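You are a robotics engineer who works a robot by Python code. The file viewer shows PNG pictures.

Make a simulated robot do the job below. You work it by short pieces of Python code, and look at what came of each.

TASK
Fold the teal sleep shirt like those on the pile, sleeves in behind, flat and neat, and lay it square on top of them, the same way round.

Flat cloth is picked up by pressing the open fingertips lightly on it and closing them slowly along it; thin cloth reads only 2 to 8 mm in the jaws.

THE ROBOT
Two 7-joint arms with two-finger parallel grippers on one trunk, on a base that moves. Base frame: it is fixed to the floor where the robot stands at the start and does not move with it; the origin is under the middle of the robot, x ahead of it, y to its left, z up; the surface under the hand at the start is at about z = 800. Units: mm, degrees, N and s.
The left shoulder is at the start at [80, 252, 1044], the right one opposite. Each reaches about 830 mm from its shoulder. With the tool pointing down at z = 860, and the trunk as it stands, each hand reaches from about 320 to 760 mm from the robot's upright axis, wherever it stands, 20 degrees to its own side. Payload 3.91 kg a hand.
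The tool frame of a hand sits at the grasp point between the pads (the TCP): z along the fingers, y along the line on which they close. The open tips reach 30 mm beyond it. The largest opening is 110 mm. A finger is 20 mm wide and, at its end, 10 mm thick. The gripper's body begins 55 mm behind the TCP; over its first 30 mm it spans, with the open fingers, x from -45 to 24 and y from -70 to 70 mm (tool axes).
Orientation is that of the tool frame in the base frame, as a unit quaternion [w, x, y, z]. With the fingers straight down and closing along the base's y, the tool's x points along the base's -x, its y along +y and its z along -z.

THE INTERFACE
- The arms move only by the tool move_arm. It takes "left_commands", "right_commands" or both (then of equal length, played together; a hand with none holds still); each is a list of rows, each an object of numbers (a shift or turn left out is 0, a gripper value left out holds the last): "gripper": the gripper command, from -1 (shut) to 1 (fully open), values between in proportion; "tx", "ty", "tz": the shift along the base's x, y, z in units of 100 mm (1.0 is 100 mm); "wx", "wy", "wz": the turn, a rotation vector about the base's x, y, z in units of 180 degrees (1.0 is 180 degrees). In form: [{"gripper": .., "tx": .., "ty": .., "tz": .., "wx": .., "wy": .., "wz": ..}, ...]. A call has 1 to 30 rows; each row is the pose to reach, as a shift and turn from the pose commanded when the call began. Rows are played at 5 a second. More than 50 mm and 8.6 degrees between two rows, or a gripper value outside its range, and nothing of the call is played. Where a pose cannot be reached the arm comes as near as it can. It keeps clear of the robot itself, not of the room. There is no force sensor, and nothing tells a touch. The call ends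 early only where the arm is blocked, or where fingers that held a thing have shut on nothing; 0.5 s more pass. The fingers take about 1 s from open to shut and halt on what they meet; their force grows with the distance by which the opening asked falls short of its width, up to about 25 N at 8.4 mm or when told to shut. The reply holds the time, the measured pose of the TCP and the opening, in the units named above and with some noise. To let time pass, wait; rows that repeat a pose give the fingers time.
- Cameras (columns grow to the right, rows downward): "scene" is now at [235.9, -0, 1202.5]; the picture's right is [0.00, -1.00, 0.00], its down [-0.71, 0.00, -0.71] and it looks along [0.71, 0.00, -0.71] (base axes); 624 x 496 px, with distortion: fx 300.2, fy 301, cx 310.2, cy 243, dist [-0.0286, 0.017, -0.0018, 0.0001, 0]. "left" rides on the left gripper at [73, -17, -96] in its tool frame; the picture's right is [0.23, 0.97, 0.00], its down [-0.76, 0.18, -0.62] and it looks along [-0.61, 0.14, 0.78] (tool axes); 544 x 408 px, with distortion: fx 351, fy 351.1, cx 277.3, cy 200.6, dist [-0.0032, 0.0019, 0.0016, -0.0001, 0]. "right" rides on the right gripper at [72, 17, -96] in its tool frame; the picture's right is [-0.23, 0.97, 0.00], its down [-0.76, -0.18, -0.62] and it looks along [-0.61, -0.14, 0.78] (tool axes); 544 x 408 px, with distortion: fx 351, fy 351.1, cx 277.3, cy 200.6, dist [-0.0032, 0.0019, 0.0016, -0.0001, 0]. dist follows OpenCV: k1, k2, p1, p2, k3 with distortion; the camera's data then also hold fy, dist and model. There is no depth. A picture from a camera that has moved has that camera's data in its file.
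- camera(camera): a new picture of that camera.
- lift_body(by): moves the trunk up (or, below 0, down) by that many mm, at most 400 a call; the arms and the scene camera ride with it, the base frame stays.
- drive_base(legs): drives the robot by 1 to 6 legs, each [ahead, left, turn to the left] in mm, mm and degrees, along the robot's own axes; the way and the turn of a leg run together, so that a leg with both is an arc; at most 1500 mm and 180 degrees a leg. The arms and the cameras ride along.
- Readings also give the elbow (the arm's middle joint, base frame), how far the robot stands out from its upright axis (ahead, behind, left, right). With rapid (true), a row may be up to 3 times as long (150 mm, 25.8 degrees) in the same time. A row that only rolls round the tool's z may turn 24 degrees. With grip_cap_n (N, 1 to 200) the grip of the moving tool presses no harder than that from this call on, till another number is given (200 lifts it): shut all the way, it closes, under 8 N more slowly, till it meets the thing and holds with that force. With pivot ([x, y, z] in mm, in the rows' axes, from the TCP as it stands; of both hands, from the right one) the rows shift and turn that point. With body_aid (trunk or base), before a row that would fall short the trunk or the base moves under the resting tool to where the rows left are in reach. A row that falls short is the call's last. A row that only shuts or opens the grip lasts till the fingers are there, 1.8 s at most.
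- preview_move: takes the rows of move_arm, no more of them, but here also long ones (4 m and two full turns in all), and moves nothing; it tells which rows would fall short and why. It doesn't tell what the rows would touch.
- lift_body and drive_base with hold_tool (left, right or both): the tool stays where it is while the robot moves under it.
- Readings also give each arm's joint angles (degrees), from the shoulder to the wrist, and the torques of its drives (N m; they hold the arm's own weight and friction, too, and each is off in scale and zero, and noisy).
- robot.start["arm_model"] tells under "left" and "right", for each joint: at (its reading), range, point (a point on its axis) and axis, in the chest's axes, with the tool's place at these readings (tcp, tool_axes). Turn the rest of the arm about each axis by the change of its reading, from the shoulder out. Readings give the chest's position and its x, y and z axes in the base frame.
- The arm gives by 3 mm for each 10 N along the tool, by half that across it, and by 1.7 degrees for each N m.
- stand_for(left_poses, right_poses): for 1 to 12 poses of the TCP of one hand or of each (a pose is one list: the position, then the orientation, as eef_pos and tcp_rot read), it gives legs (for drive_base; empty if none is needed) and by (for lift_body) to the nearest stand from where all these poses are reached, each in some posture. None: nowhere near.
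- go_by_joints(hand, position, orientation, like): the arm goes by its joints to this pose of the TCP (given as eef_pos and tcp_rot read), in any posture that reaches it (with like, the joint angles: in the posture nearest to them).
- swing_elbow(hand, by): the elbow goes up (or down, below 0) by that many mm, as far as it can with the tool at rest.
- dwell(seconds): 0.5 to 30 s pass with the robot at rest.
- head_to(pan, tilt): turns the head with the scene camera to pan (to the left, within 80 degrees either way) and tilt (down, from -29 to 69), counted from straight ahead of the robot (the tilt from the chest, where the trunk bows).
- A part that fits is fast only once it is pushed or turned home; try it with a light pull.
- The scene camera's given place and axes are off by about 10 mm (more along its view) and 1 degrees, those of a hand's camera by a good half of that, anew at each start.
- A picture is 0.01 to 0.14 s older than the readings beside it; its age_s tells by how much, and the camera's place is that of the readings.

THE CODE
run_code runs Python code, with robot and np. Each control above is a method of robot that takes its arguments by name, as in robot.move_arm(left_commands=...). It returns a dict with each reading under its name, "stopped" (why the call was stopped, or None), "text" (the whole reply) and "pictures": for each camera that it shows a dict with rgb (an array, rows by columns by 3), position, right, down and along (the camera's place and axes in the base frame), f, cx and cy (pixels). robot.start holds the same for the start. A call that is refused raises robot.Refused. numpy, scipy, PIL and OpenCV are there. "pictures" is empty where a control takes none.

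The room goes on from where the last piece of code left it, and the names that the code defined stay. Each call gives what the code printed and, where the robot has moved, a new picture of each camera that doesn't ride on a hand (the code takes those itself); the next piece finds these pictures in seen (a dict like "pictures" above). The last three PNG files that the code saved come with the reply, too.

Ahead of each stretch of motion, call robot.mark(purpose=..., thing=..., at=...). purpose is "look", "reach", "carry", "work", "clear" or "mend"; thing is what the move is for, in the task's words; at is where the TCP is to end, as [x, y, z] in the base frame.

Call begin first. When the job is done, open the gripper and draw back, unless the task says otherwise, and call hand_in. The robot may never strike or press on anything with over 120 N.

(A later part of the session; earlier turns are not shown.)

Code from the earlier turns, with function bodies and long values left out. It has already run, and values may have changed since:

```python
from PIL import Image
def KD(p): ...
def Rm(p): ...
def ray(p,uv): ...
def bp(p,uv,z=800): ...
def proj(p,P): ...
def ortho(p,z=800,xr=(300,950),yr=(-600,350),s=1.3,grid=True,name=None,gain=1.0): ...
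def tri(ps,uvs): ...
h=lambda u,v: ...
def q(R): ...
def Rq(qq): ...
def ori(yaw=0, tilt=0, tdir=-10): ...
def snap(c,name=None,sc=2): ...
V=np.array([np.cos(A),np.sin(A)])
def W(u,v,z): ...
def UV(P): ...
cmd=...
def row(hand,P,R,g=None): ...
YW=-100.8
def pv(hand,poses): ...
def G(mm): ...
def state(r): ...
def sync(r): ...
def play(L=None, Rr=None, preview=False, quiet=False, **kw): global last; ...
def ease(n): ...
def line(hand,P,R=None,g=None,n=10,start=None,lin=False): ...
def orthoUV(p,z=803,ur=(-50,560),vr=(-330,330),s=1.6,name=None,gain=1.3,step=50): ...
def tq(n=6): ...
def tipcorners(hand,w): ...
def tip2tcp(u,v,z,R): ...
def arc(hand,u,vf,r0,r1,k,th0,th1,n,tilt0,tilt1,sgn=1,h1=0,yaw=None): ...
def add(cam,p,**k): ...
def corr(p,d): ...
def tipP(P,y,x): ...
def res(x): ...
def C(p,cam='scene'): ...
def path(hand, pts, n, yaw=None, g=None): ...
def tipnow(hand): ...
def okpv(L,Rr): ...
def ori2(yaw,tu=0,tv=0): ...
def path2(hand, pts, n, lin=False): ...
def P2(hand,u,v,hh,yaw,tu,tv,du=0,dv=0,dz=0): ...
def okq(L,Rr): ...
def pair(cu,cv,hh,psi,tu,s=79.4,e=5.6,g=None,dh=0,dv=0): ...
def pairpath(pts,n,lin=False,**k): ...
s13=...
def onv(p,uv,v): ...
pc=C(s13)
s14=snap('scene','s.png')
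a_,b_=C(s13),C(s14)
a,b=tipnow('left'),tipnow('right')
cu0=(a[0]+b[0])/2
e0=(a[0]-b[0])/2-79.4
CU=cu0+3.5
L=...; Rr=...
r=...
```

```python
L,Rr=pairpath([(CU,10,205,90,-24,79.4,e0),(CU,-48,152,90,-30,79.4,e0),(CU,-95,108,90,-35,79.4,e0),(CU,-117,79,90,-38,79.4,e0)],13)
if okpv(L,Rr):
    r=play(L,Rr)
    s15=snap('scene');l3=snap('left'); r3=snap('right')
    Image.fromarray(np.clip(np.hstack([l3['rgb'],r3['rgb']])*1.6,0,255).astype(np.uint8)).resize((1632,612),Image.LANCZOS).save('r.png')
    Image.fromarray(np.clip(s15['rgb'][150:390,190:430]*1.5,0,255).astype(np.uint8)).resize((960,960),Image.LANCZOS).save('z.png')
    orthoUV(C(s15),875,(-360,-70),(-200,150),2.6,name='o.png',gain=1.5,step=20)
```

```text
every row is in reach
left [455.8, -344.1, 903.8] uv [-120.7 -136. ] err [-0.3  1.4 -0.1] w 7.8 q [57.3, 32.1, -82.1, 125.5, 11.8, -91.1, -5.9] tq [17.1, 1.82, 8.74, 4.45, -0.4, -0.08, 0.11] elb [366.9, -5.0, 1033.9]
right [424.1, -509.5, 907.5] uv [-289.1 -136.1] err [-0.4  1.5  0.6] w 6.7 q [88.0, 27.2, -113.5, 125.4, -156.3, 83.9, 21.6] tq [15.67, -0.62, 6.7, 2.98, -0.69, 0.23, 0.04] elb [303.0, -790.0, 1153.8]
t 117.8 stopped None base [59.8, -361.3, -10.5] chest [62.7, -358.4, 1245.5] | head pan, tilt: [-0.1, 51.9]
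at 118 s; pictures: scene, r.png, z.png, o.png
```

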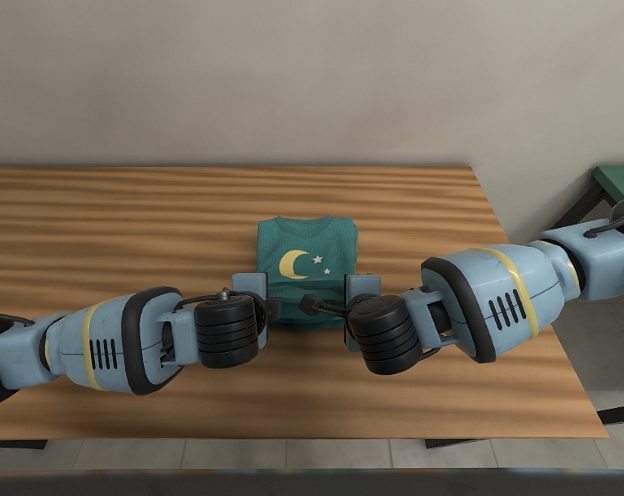

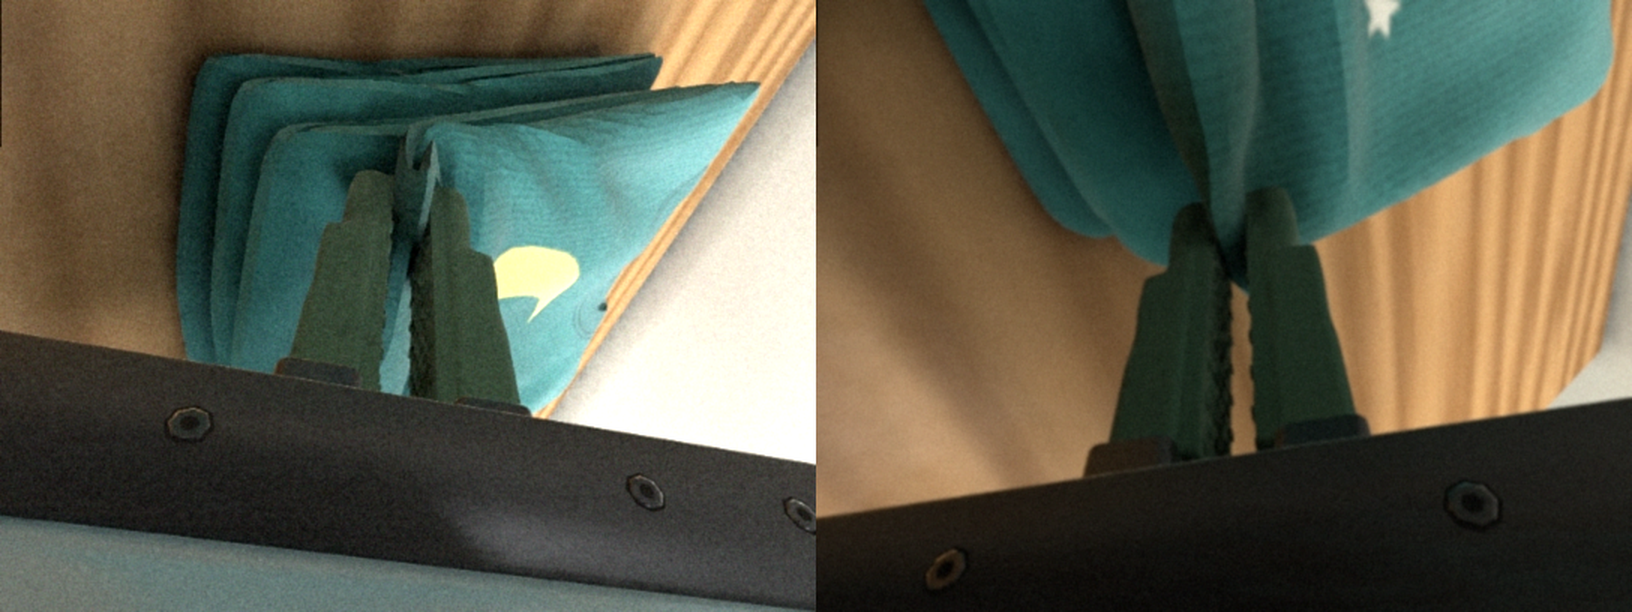

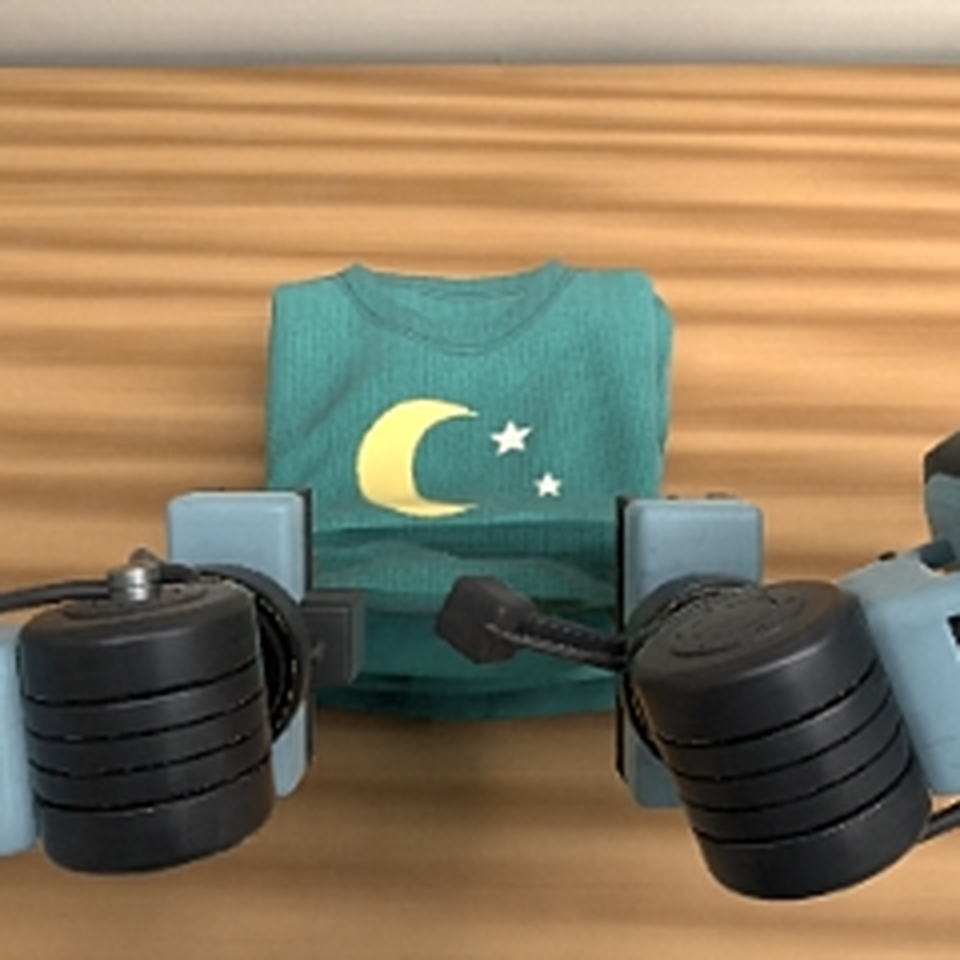

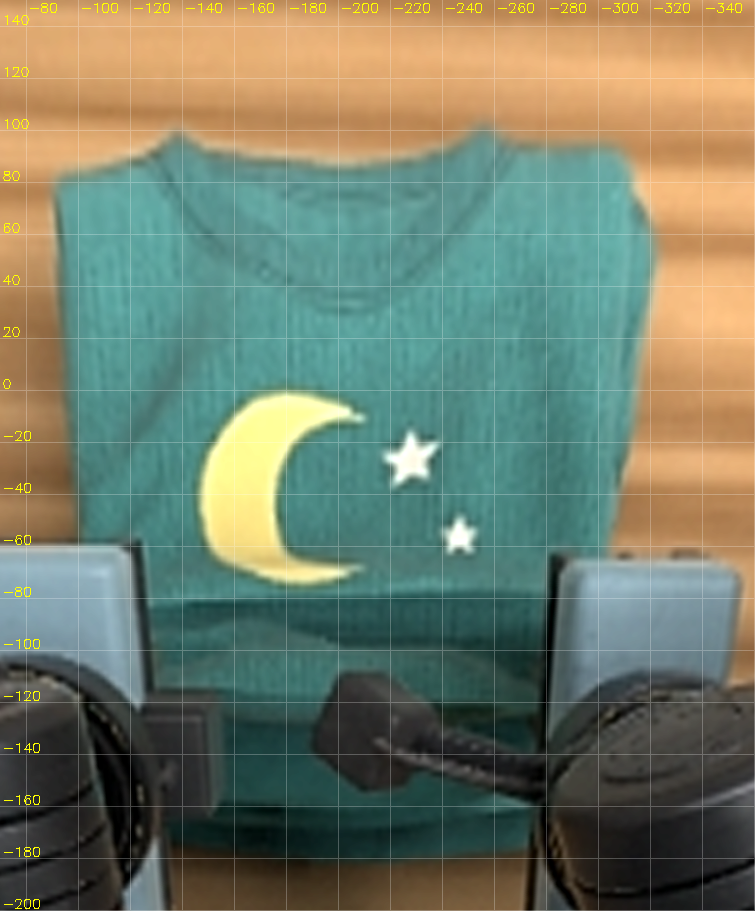

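```python
L,Rr=pairpath([(CU,-117,79,90,-38,79.4,e0),(CU,-129,76,90,-41,79.4,e0)],4)
if okpv(L,Rr):
    r=play(L,Rr)
    s15=snap('scene');l3=snap('left'); r3=snap('right')
    Image.fromarray(np.clip(np.hstack([l3['rgb'],r3['rgb']])*1.6,0,255).astype(np.uint8)).resize((1632,612),Image.LANCZOS).save('r.png')
    orthoUV(C(s15),882,(-360,-70),(-200,150),2.6,name='o.png',gain=1.5,step=20)
```

```text
every row is in reach
left [443.4, -341.6, 900.5] uv [-120.6 -148.6] err [0.3 1.5 0.6] w 7.8 q [55.7, 32.5, -84.2, 127.4, 6.2, -91.9, -4.4] tq [15.14, 1.87, 7.53, 4.06, -0.32, -0.05, 0.06] elb [360.1, -2.0, 1028.0]
right [411.4, -506.9, 903.0] uv [-289.  -149.1] err [-0.1  1.7  0.1] w 6.7 q [86.2, 26.4, -115.3, 127.1, -161.7, 87.4, 24.1] tq [14.99, -0.57, 6.53, 2.98, -0.68, 0.24, 0.1] elb [301.9, -784.8, 1142.9]
t 119.0 stopped None base [59.8, -361.3, -10.5] chest [62.9, -358.5, 1245.5] | head pan, tilt: [-0.1, 51.9]
at 119 s; pictures: scene, r.png, o.png
```

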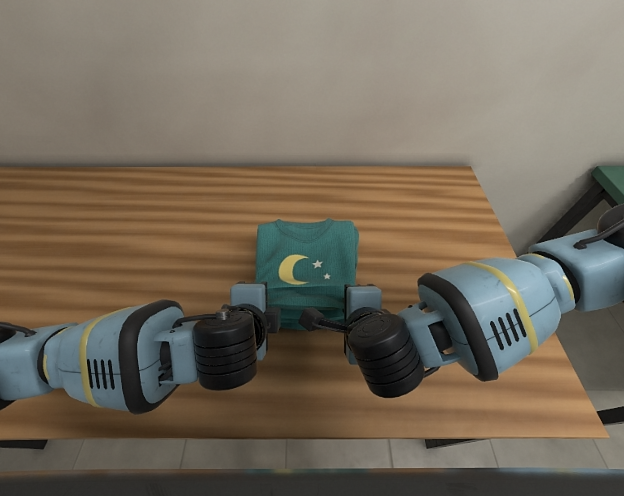

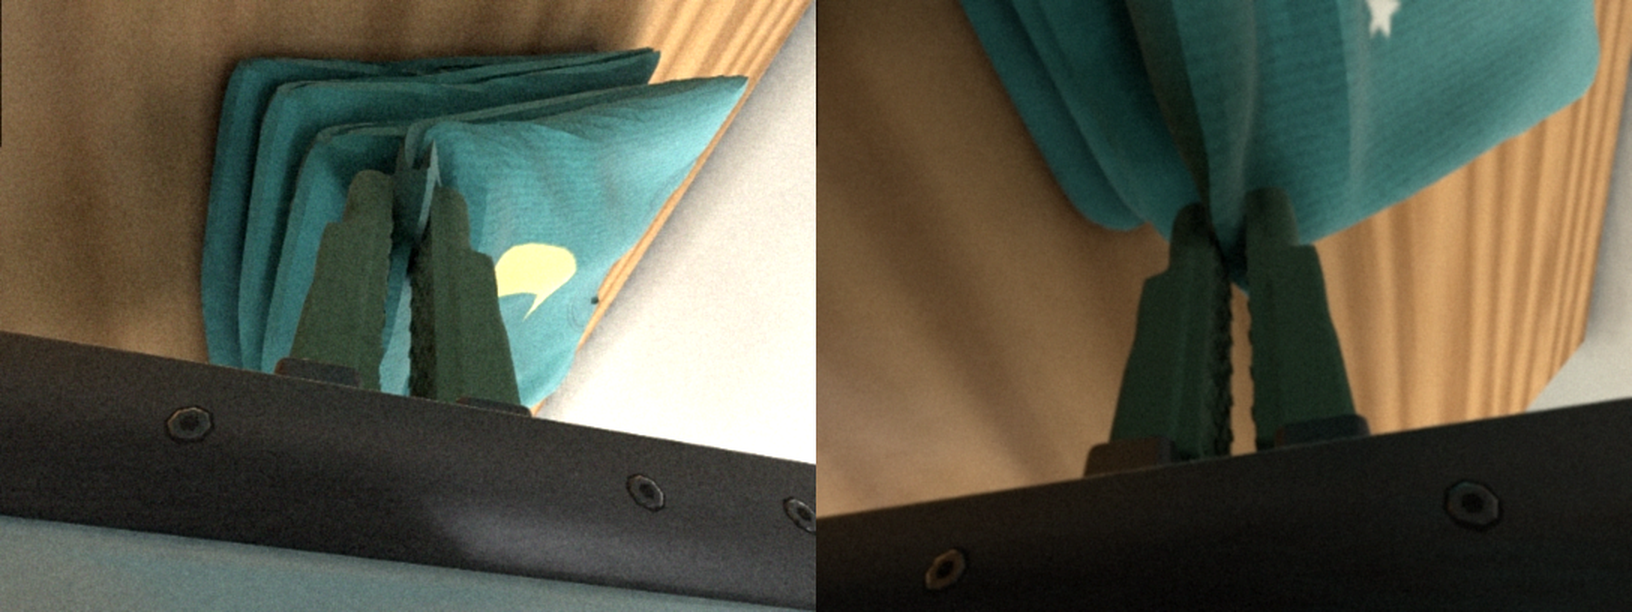

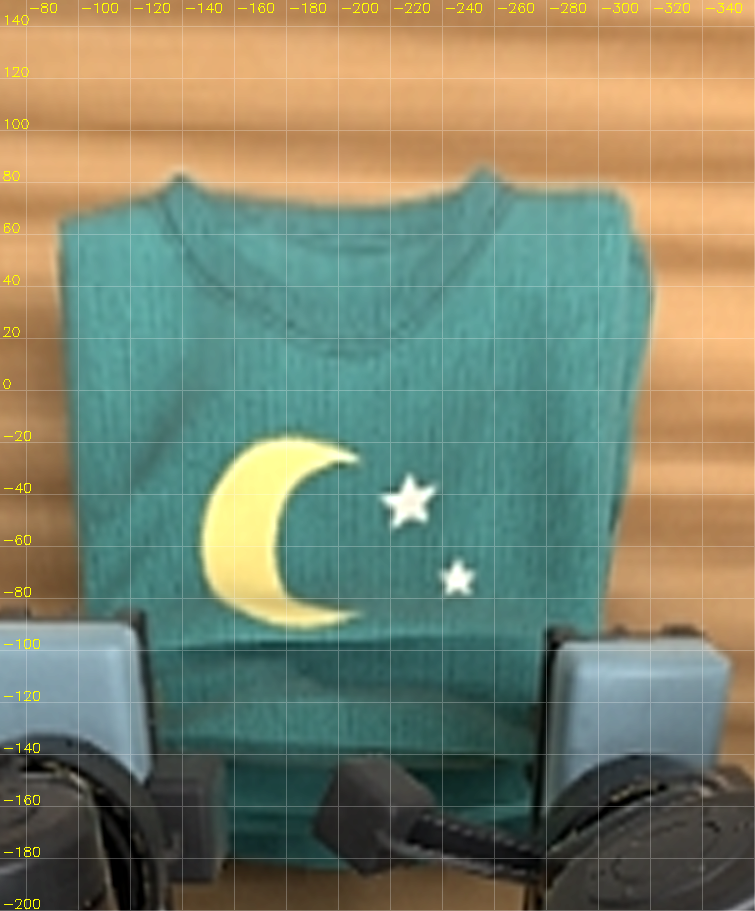

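```python
L=[];Rr=[]
pts=np.array([(CU,-129,76,90,-41,79.4,e0,6),(CU,-132,78,90,-39,79.4,e0,27),(CU,-156,82,90,-35,79.4,e0,30),(CU,-182,95,90,-27,86,e0,34),(CU,-200,130,90,-15,115,e0,40),(CU,-200,165,90,-5,160,e0,46)],float)
L,Rr=pairpath(pts,16)
if okpv(L,Rr):
    robot.mark(purpose='clear',thing='folded teal sleep shirt on the pile',at=cmd['left'][0].tolist() and L[-1][0].tolist())
    r=play(L,Rr)
    s16=snap('scene');l3=snap('left'); r3=snap('right')
    Image.fromarray(np.clip(np.hstack([l3['rgb'],r3['rgb']])*1.6,0,255).astype(np.uint8)).resize((1632,612),Image.LANCZOS).save('r.png')
    Image.fromarray(np.clip(s16['rgb'][190:360,220:400]*1.5,0,255).astype(np.uint8)).resize((1080,1020),Image.LANCZOS).save('z.png')
    orthoUV(C(s16),880,(-360,-70),(-200,150),2.6,name='o.png',gain=1.5,step=20)
```

```text
every row is in reach
left [404.7, -252.5, 996.3] uv [ -40.3 -203.3] err [-0.5  1.3  0.2] w 44.4 q [69.1, 45.7, -66.3, 136.1, 68.6, -101.4, -7.8] tq [18.0, 3.35, 9.8, 2.47, 0.12, -0.16, 0.14] elb [383.0, 61.1, 1114.0]
right [342.8, -576.0, 999.4] uv [-369.7 -203.5] err [-0.6  1.6  0.3] w 44.7 q [99.6, 47.4, -98.7, 136.2, -103.9, 81.0, 0.2] tq [14.98, -0.21, 7.06, 1.27, -0.05, 0.0, 0.06] elb [236.0, -875.9, 1225.0]
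t 122.7 stopped None base [59.8, -361.3, -10.5] chest [62.7, -358.4, 1245.4] | head pan, tilt: [-0.1, 51.9]
at 123 s; pictures: scene, r.png, z.png, o.png
```

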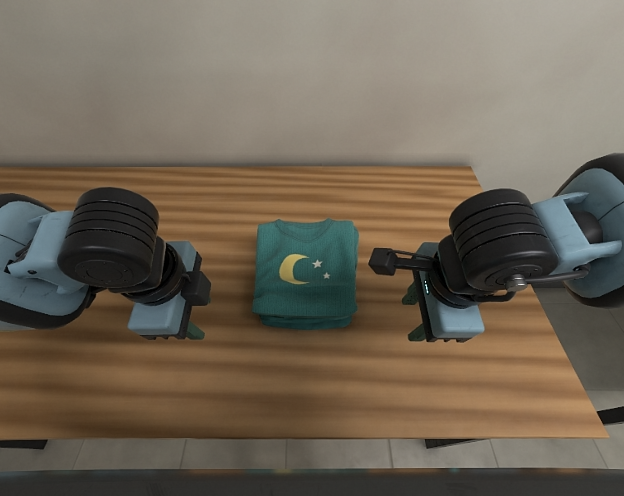

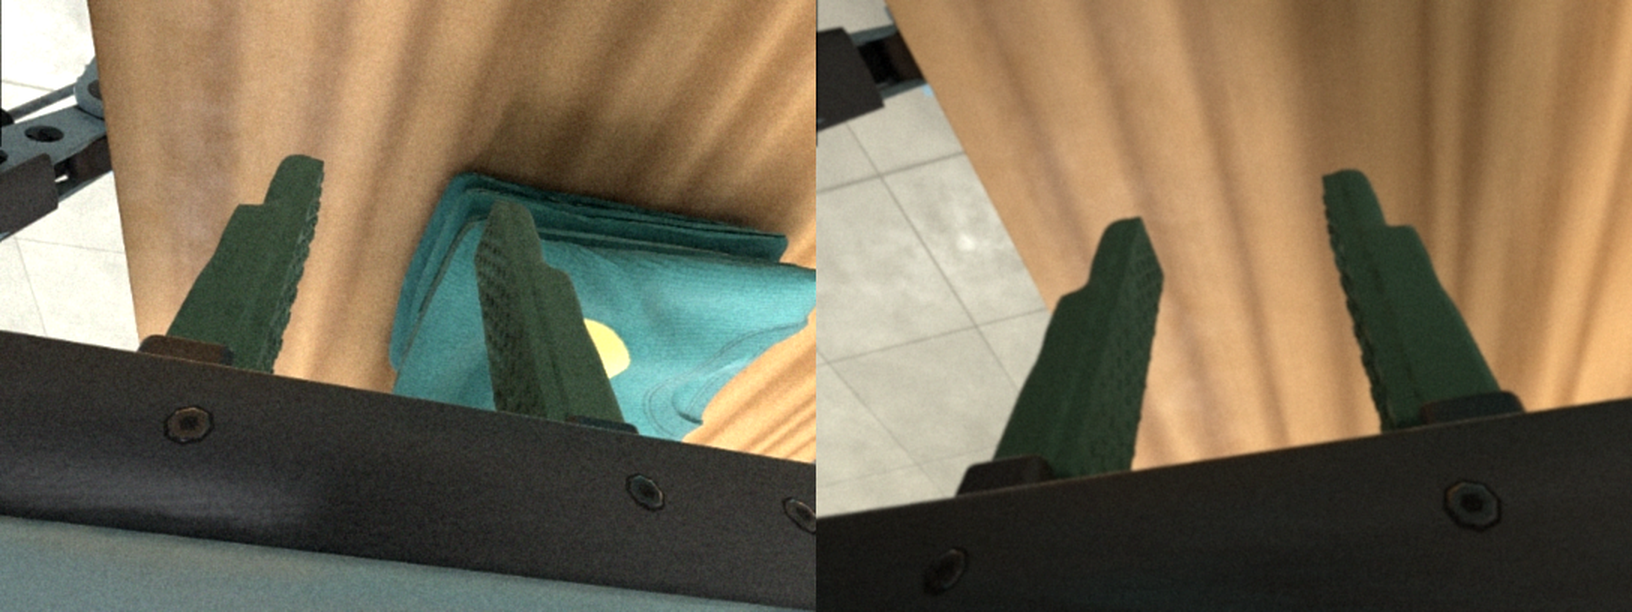

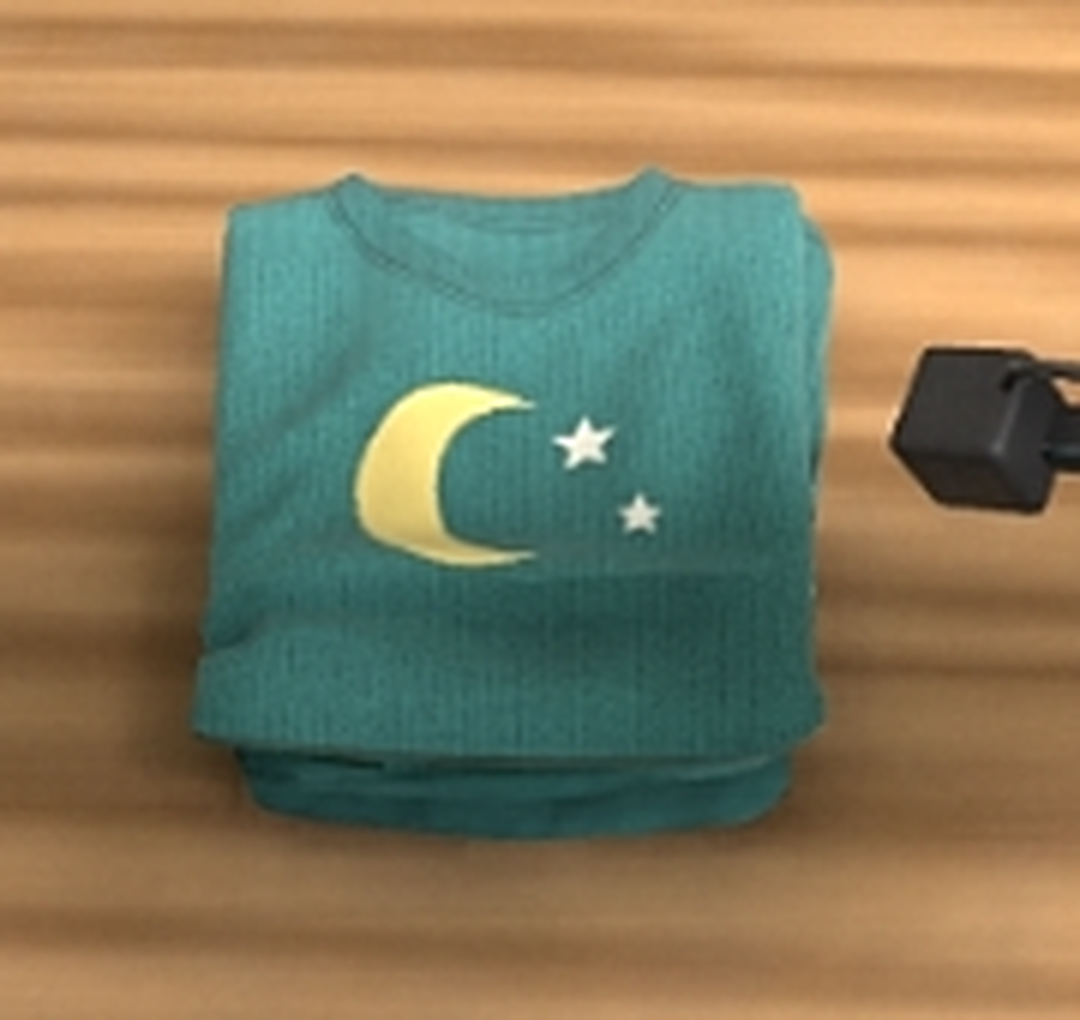

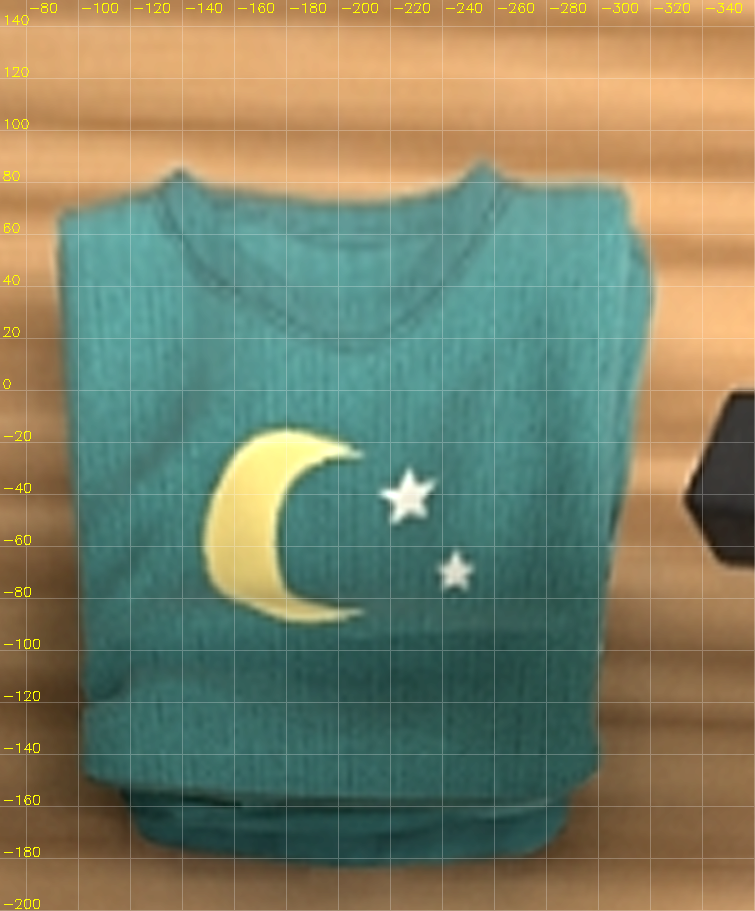

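```python
lp=C(l3,'left'); sp=C(s16)
Image.fromarray(np.clip(l3['rgb'][100:310,240:544]*1.6,0,255).astype(np.uint8)).resize((1520,1050),Image.LANCZOS).save('z.png')
rows=[]
for z in (872,882,892):
    rows.append(np.hstack([orthoUV(p,z,(-340,-70),(-180,120),1.6,gain=1.5,step=20) for p in (sp,lp)]))
Image.fromarray(np.vstack(rows)).save('o.png')
```

```text
at 123 s; pictures: z.png, o.png
```

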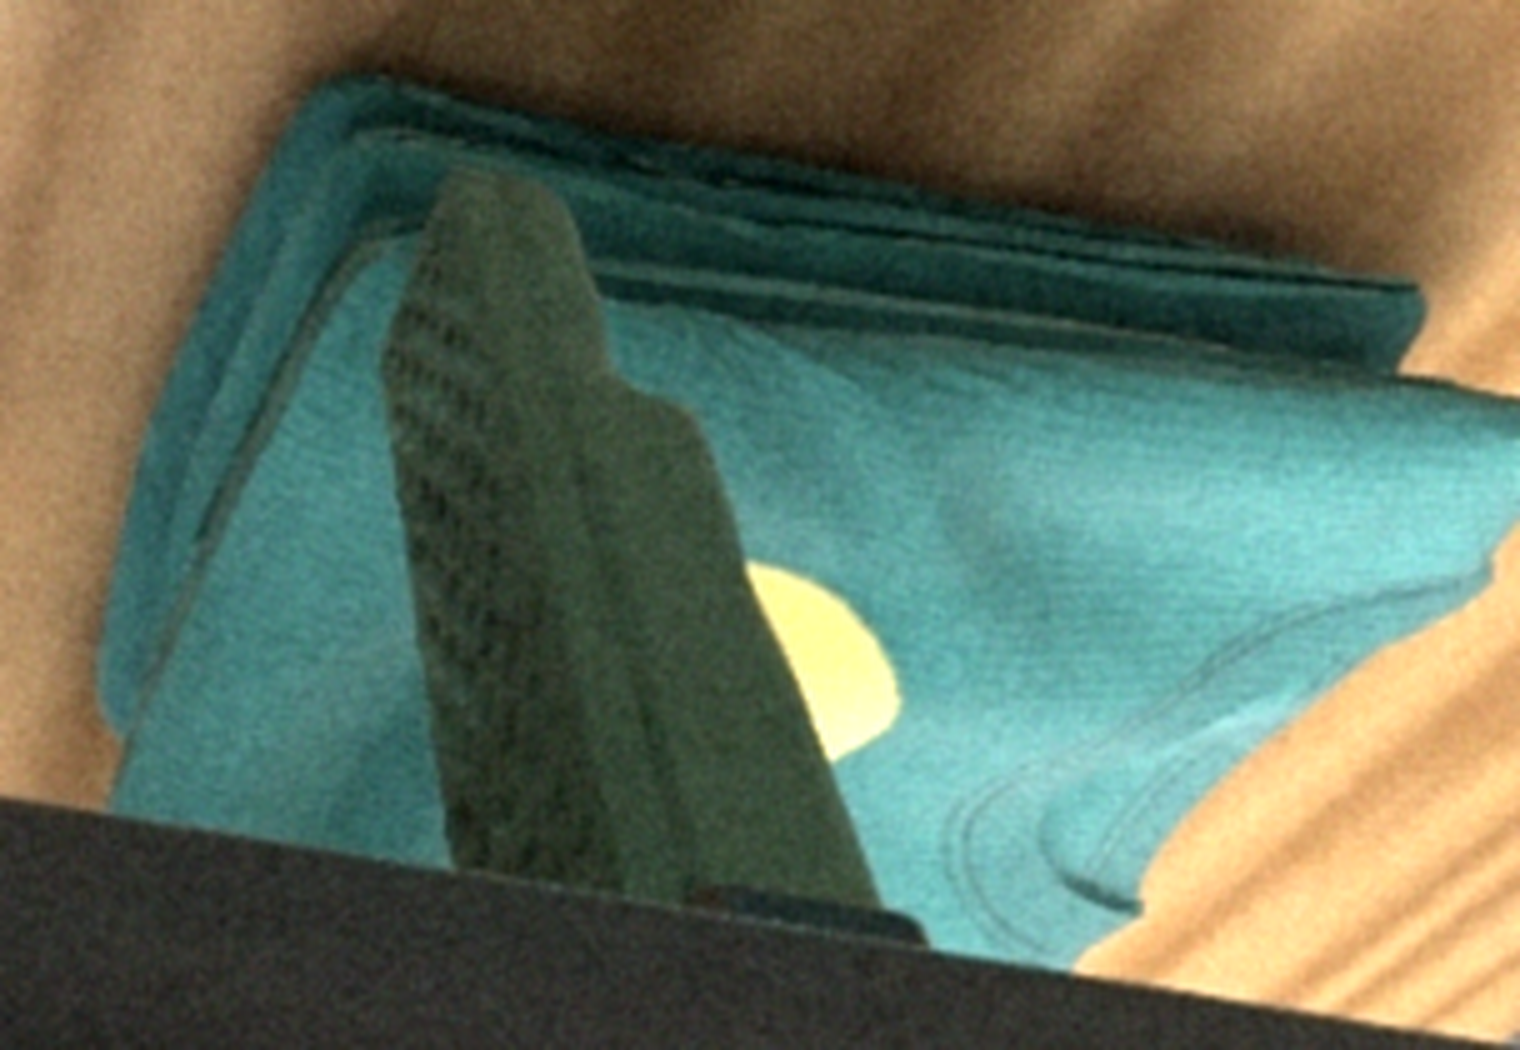

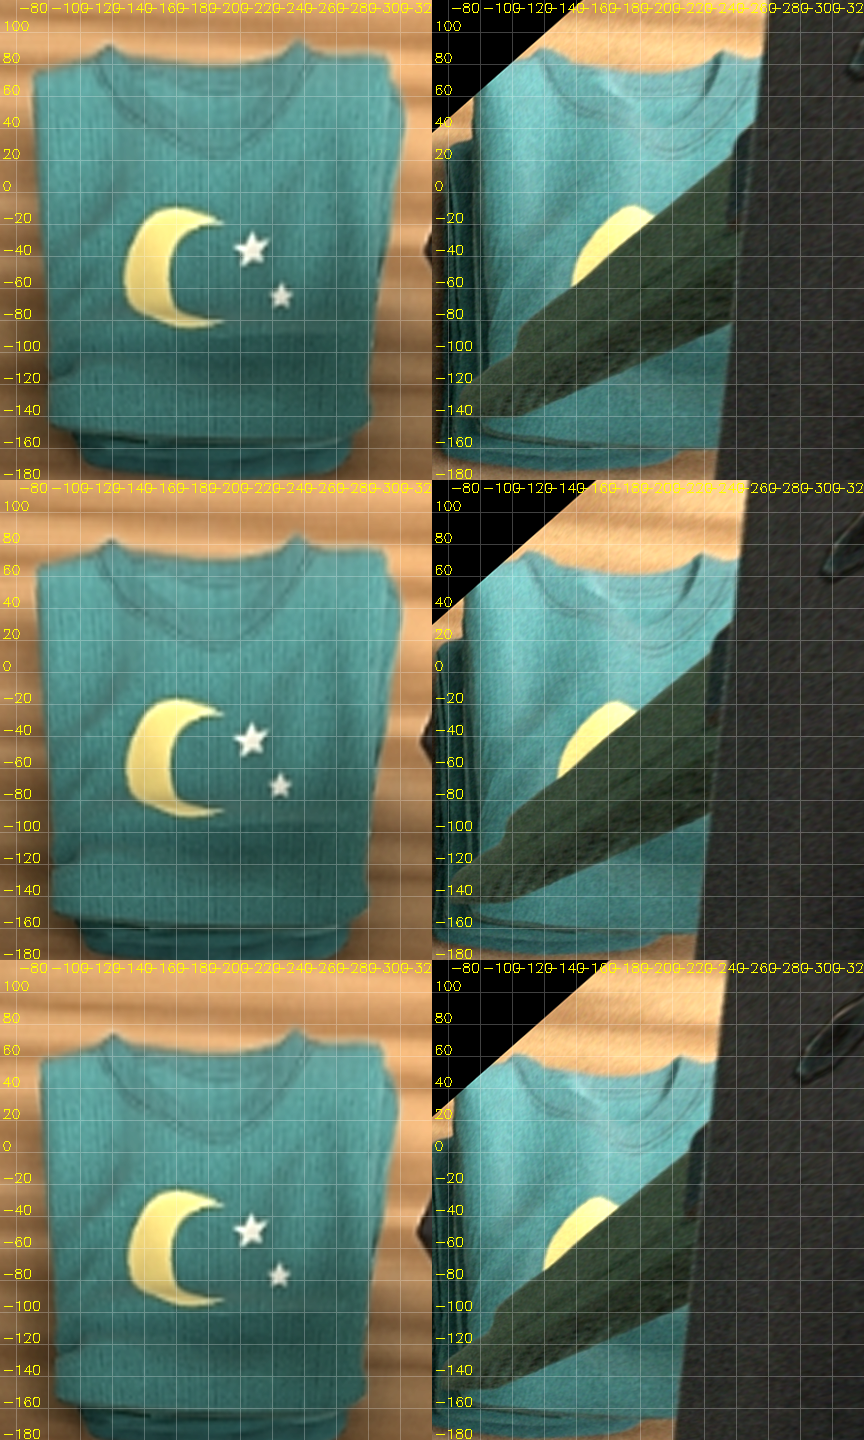

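```python
r=play([cmd['left']+(1.0,)],[cmd['right']+(1.0,)],quiet=True)
l6=snap('left'); s17=snap('scene'); lp=C(l6,'left'); sp=C(s17)
Image.fromarray(np.clip(l6['rgb'][100:310,240:544]*1.6,0,255).astype(np.uint8)).resize((1520,1050),Image.LANCZOS).save('z.png')
Image.fromarray(np.clip(s17['rgb'][200:340,240:380]*1.6,0,255).astype(np.uint8)).resize((1120,1120),Image.LANCZOS).save('z2.png')
```

```text
at 124 s; pictures: scene, z.png, z2.png
```

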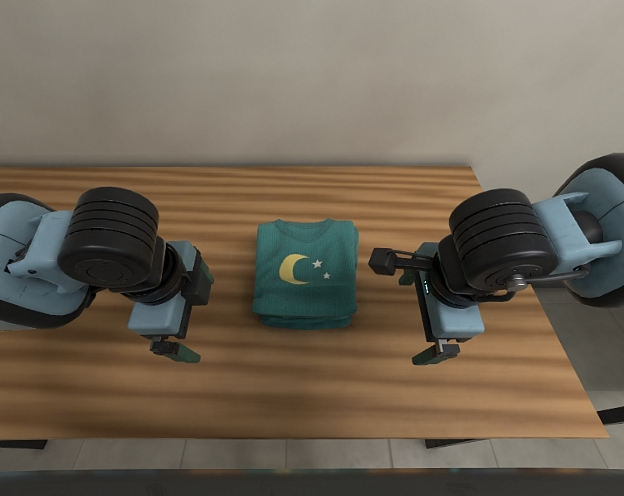

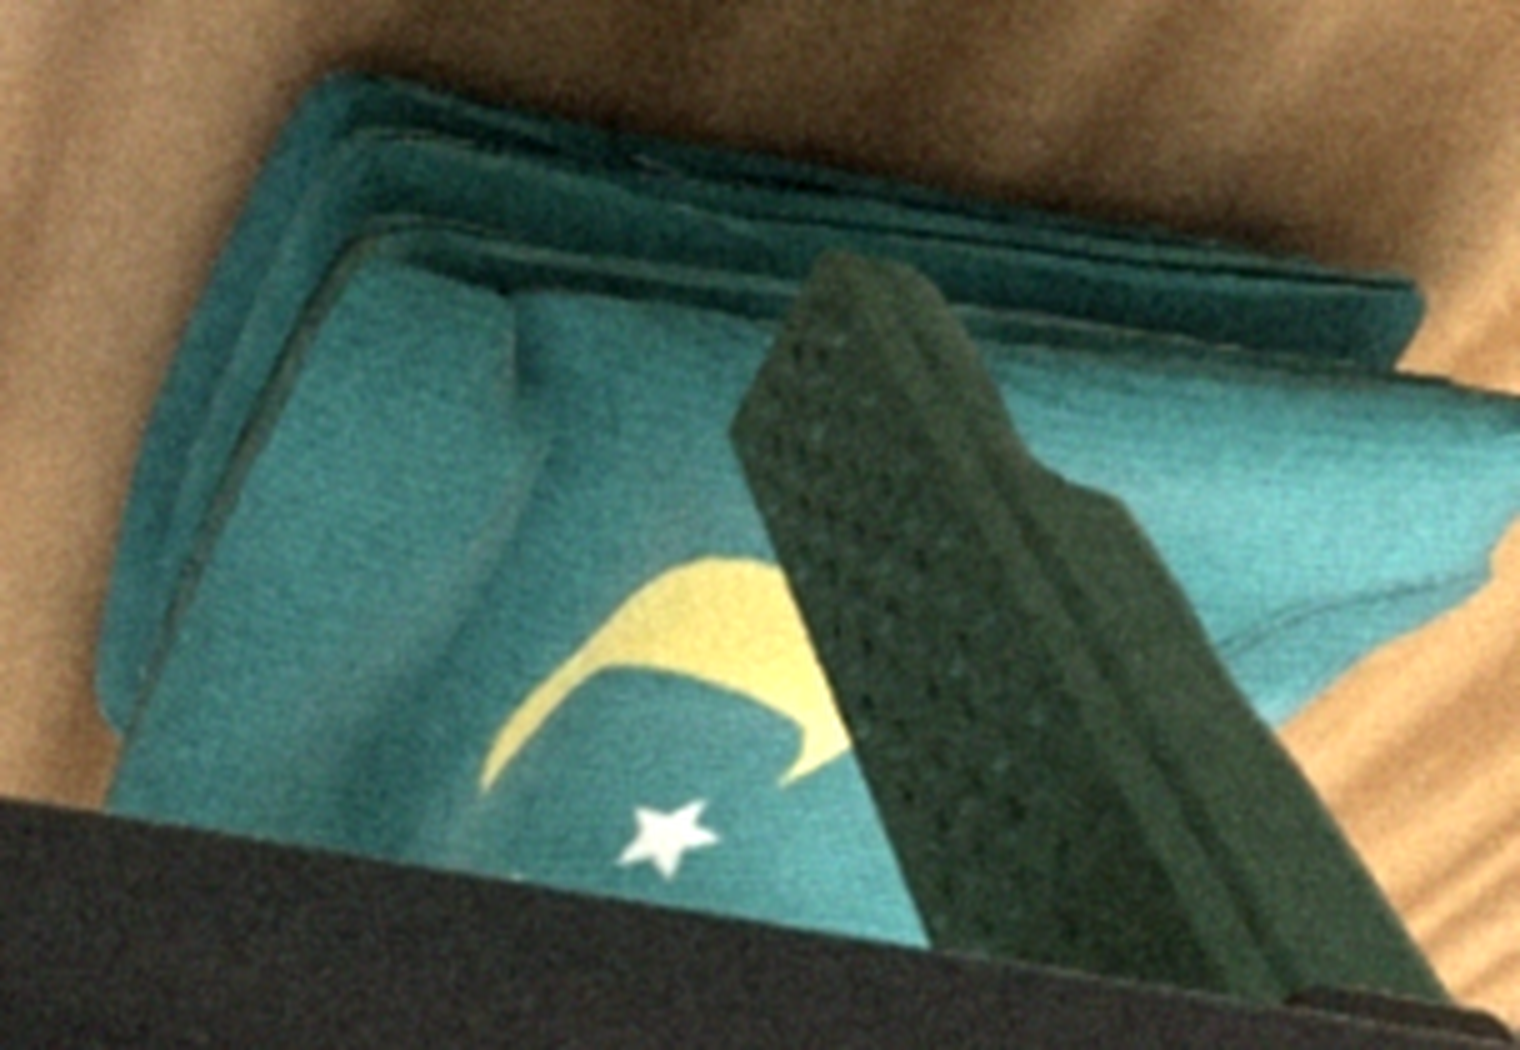

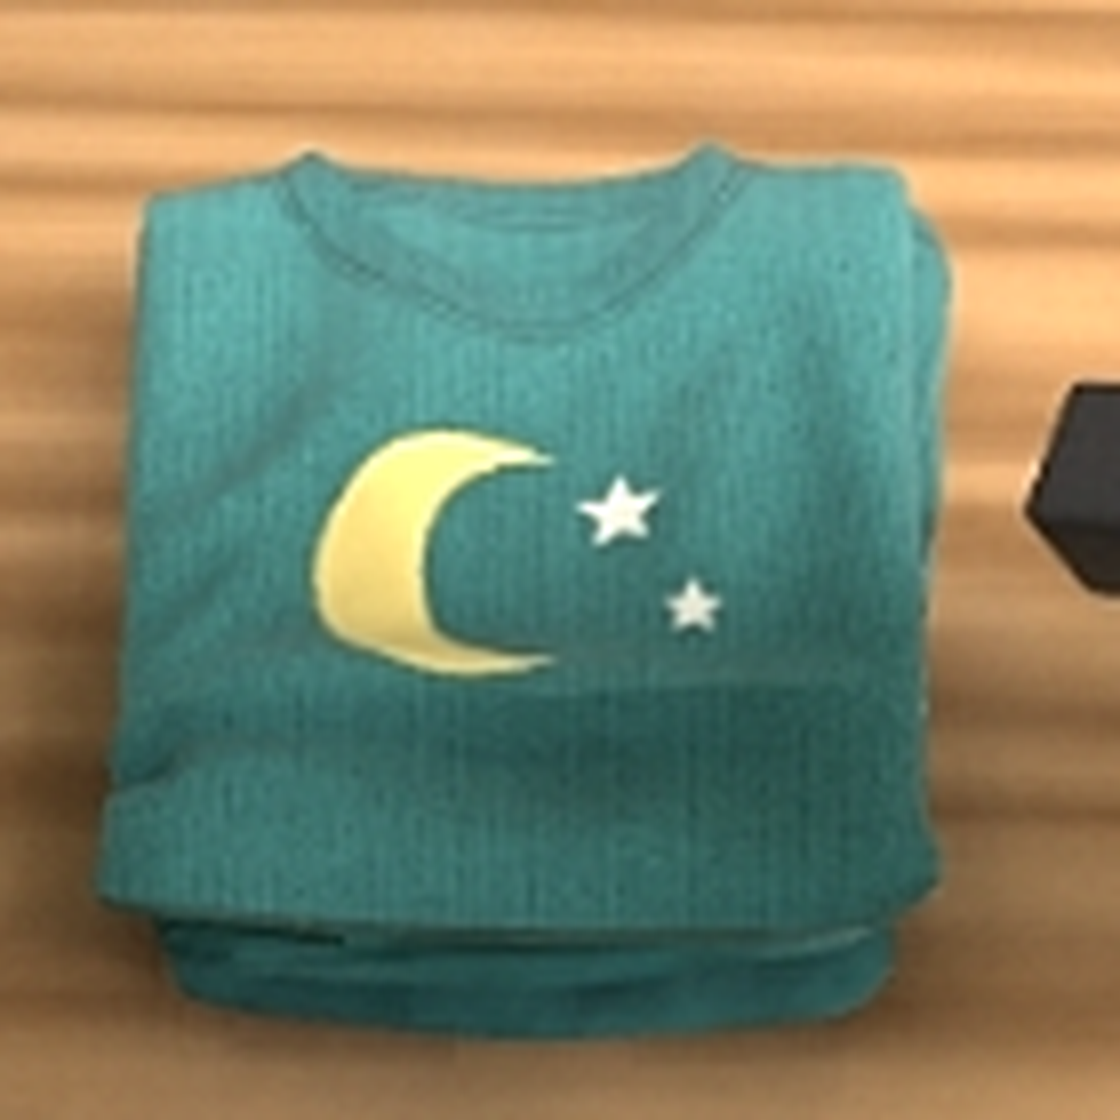

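```python
zl=lambda x,y:(240+(x+.5)/5-.5,100+(y+.5)/5-.5); zs=lambda x,y:(240+(x+.5)/8-.5,200+(y+.5)/8-.5)
for n,a,b in [('moon low tip',(482,795),(556,660)),('moon up tip',(780,787),(555,461)),('big star',(668,838),(620,514)),('near-left corner',(372,258),(100,888)),('crease',(512,297),(110,790)),('collar L',(1492,575),(311,152))]:
    X,e=tri([lp,sp],[zl(*a),zs(*b)]); print(n,UV(X).round(),X[2],e)
```

```text
moon low tip [-210.  -93.] 890.0 [np.float64(1.6), np.float64(1.6)]
moon up tip [-210.  -27.] 880.1 [np.float64(1.2), np.float64(1.2)]
big star [-227.  -45.] 882.5 [np.float64(1.2), np.float64(1.2)]
near-left corner [-103. -147.] 877.5 [np.float64(1.7), np.float64(1.7)]
crease [-103. -124.] 881.4 [np.float64(2.4), np.float64(2.4)]
collar L [-138.   94.] 869.6 [np.float64(0.4), np.float64(0.4)]
at 124 s; pictures: none, as the robot has not moved
```

```python
grip={'left':1.0,'right':1.0}
L=path2('left',[(-42,-200,165,YW,-3,5,110),(-48,-90,135,YW,-2,3,70),(-56,10,85,YW,0,0,42),(-64,40,48,YW,0,0,40)],14)
Rr=path2('right',[(-368,-200,165,YW,3,5,110),(-364,-90,135,YW,2,3,70),(-358,10,85,YW,0,0,42),(-351,36,48,YW,0,0,40)],14)
print(UV(L[0][0]),UV(cmd['left'][0]),(L[0][1]*cmd['left'][1].inv()).magnitude()*57.3,(Rr[0][1]*cmd['right'][1].inv()).magnitude()*57.3)
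if okpv(L,Rr):
    robot.mark(purpose='mend',thing='spread sides of the folded teal sleep shirt',at=W(-95,40,879).tolist())
    r=play(L,Rr)
    s18=snap('scene');l3=snap('left'); r3=snap('right')
    Image.fromarray(np.clip(np.hstack([l3['rgb'],r3['rgb']])*1.6,0,255).astype(np.uint8)).resize((1632,612),Image.LANCZOS).save('r.png')
    orthoUV(C(s18),852,(-400,-20),(-200,150),2.6,name='o.png',gain=1.5,step=20)
```

```text
[ -41.12115972 -188.10337041] [ -41.47865578 -202.61108896] 0.32990399304268325 0.3299039930426678
every row is in reach
left [638.9, -320.7, 879.7] uv [-63.4  39.5] err [-0.4  0.7  0.4] w 41.8 q [75.0, 18.1, -71.0, 63.6, 62.6, -86.8, -48.3] tq [27.29, 1.42, 8.79, 3.11, 0.07, -0.01, 0.0] elb [431.2, -93.9, 1099.8]
right [581.0, -601.1, 882.7] uv [-349.7   35.2] err [-0.6  1.4  0.4] w 42.3 q [89.4, 20.1, -98.6, 65.6, -95.9, 73.3, -42.7] tq [23.05, 0.38, 7.2, 0.68, -0.07, -0.1, 0.07] elb [327.9, -753.1, 1164.0]
t 126.9 stopped None base [59.8, -361.3, -10.5] chest [63.1, -358.5, 1244.7] | head pan, tilt: [-0.1, 51.9]
at 127 s; pictures: scene, r.png, o.png
```

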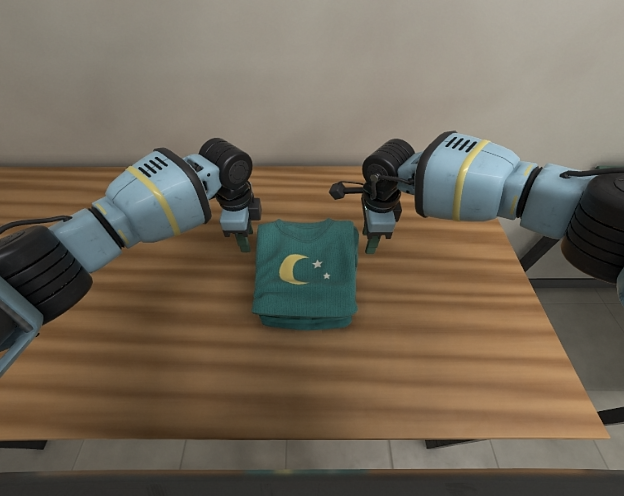

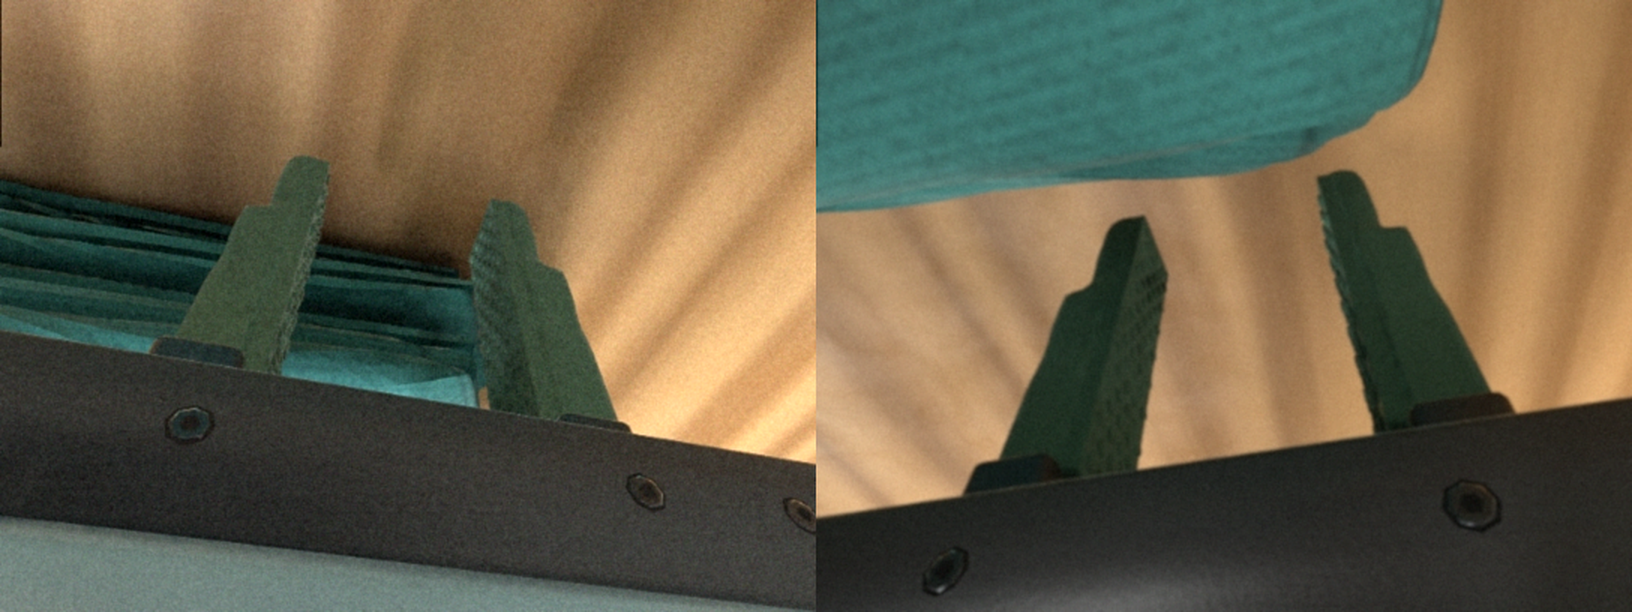

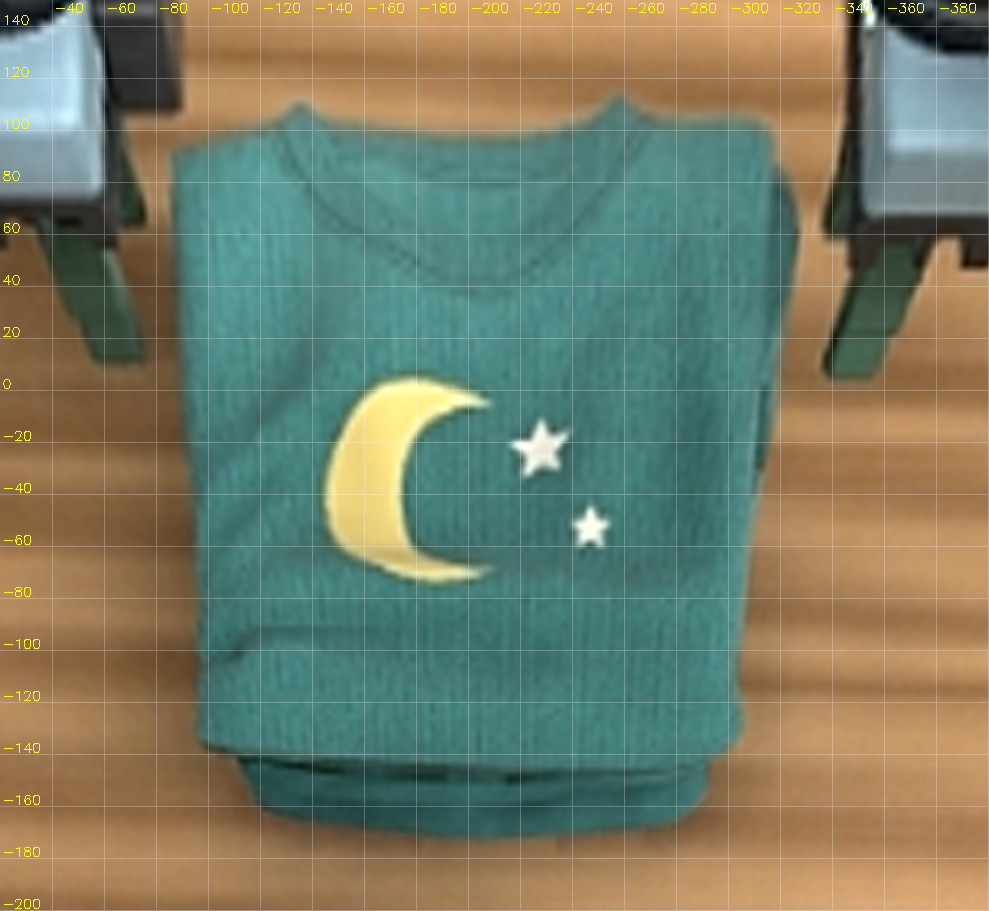

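```python
L=path2('left',[(-64,40,48,YW,0,0),(-93,38,49,YW,0,0)],6)
Rr=path2('right',[(-351,36,48,YW,0,0),(-318,34,49,YW,0,0)],6)
if okpv(L,Rr):
    r=play(L,Rr)
    s18=snap('scene');l3=snap('left'); r3=snap('right')
    Image.fromarray(np.clip(np.hstack([l3['rgb'],r3['rgb']])*1.6,0,255).astype(np.uint8)).resize((1632,612),Image.LANCZOS).save('r.png')
    orthoUV(C(s18),875,(-400,-20),(-200,150),2.6,name='o.png',gain=1.5,step=20)
```

```text
every row is in reach
left [632.6, -346.2, 880.7] uv [-89.7  38.1] err [0.7 3.3 0.4] w 40.6 q [75.4, 14.6, -71.3, 61.9, 61.5, -87.4, -46.1] tq [28.03, -4.46, 8.98, 4.17, 0.71, 0.55, 0.02] elb [431.9, -114.2, 1099.8]
right [585.0, -571.3, 883.2] uv [-319.7   33.5] err [-0.8 -1.6 -0.1] w 39.1 q [89.3, 16.0, -98.6, 63.5, -96.3, 74.0, -40.3] tq [23.19, -4.23, 8.28, 2.12, 0.61, -0.87, -0.02] elb [338.0, -731.0, 1162.1]
t 128.6 stopped None base [59.8, -361.3, -10.5] chest [62.9, -358.6, 1244.7] | head pan, tilt: [-0.1, 51.9]
at 129 s; pictures: scene, r.png, o.png
```

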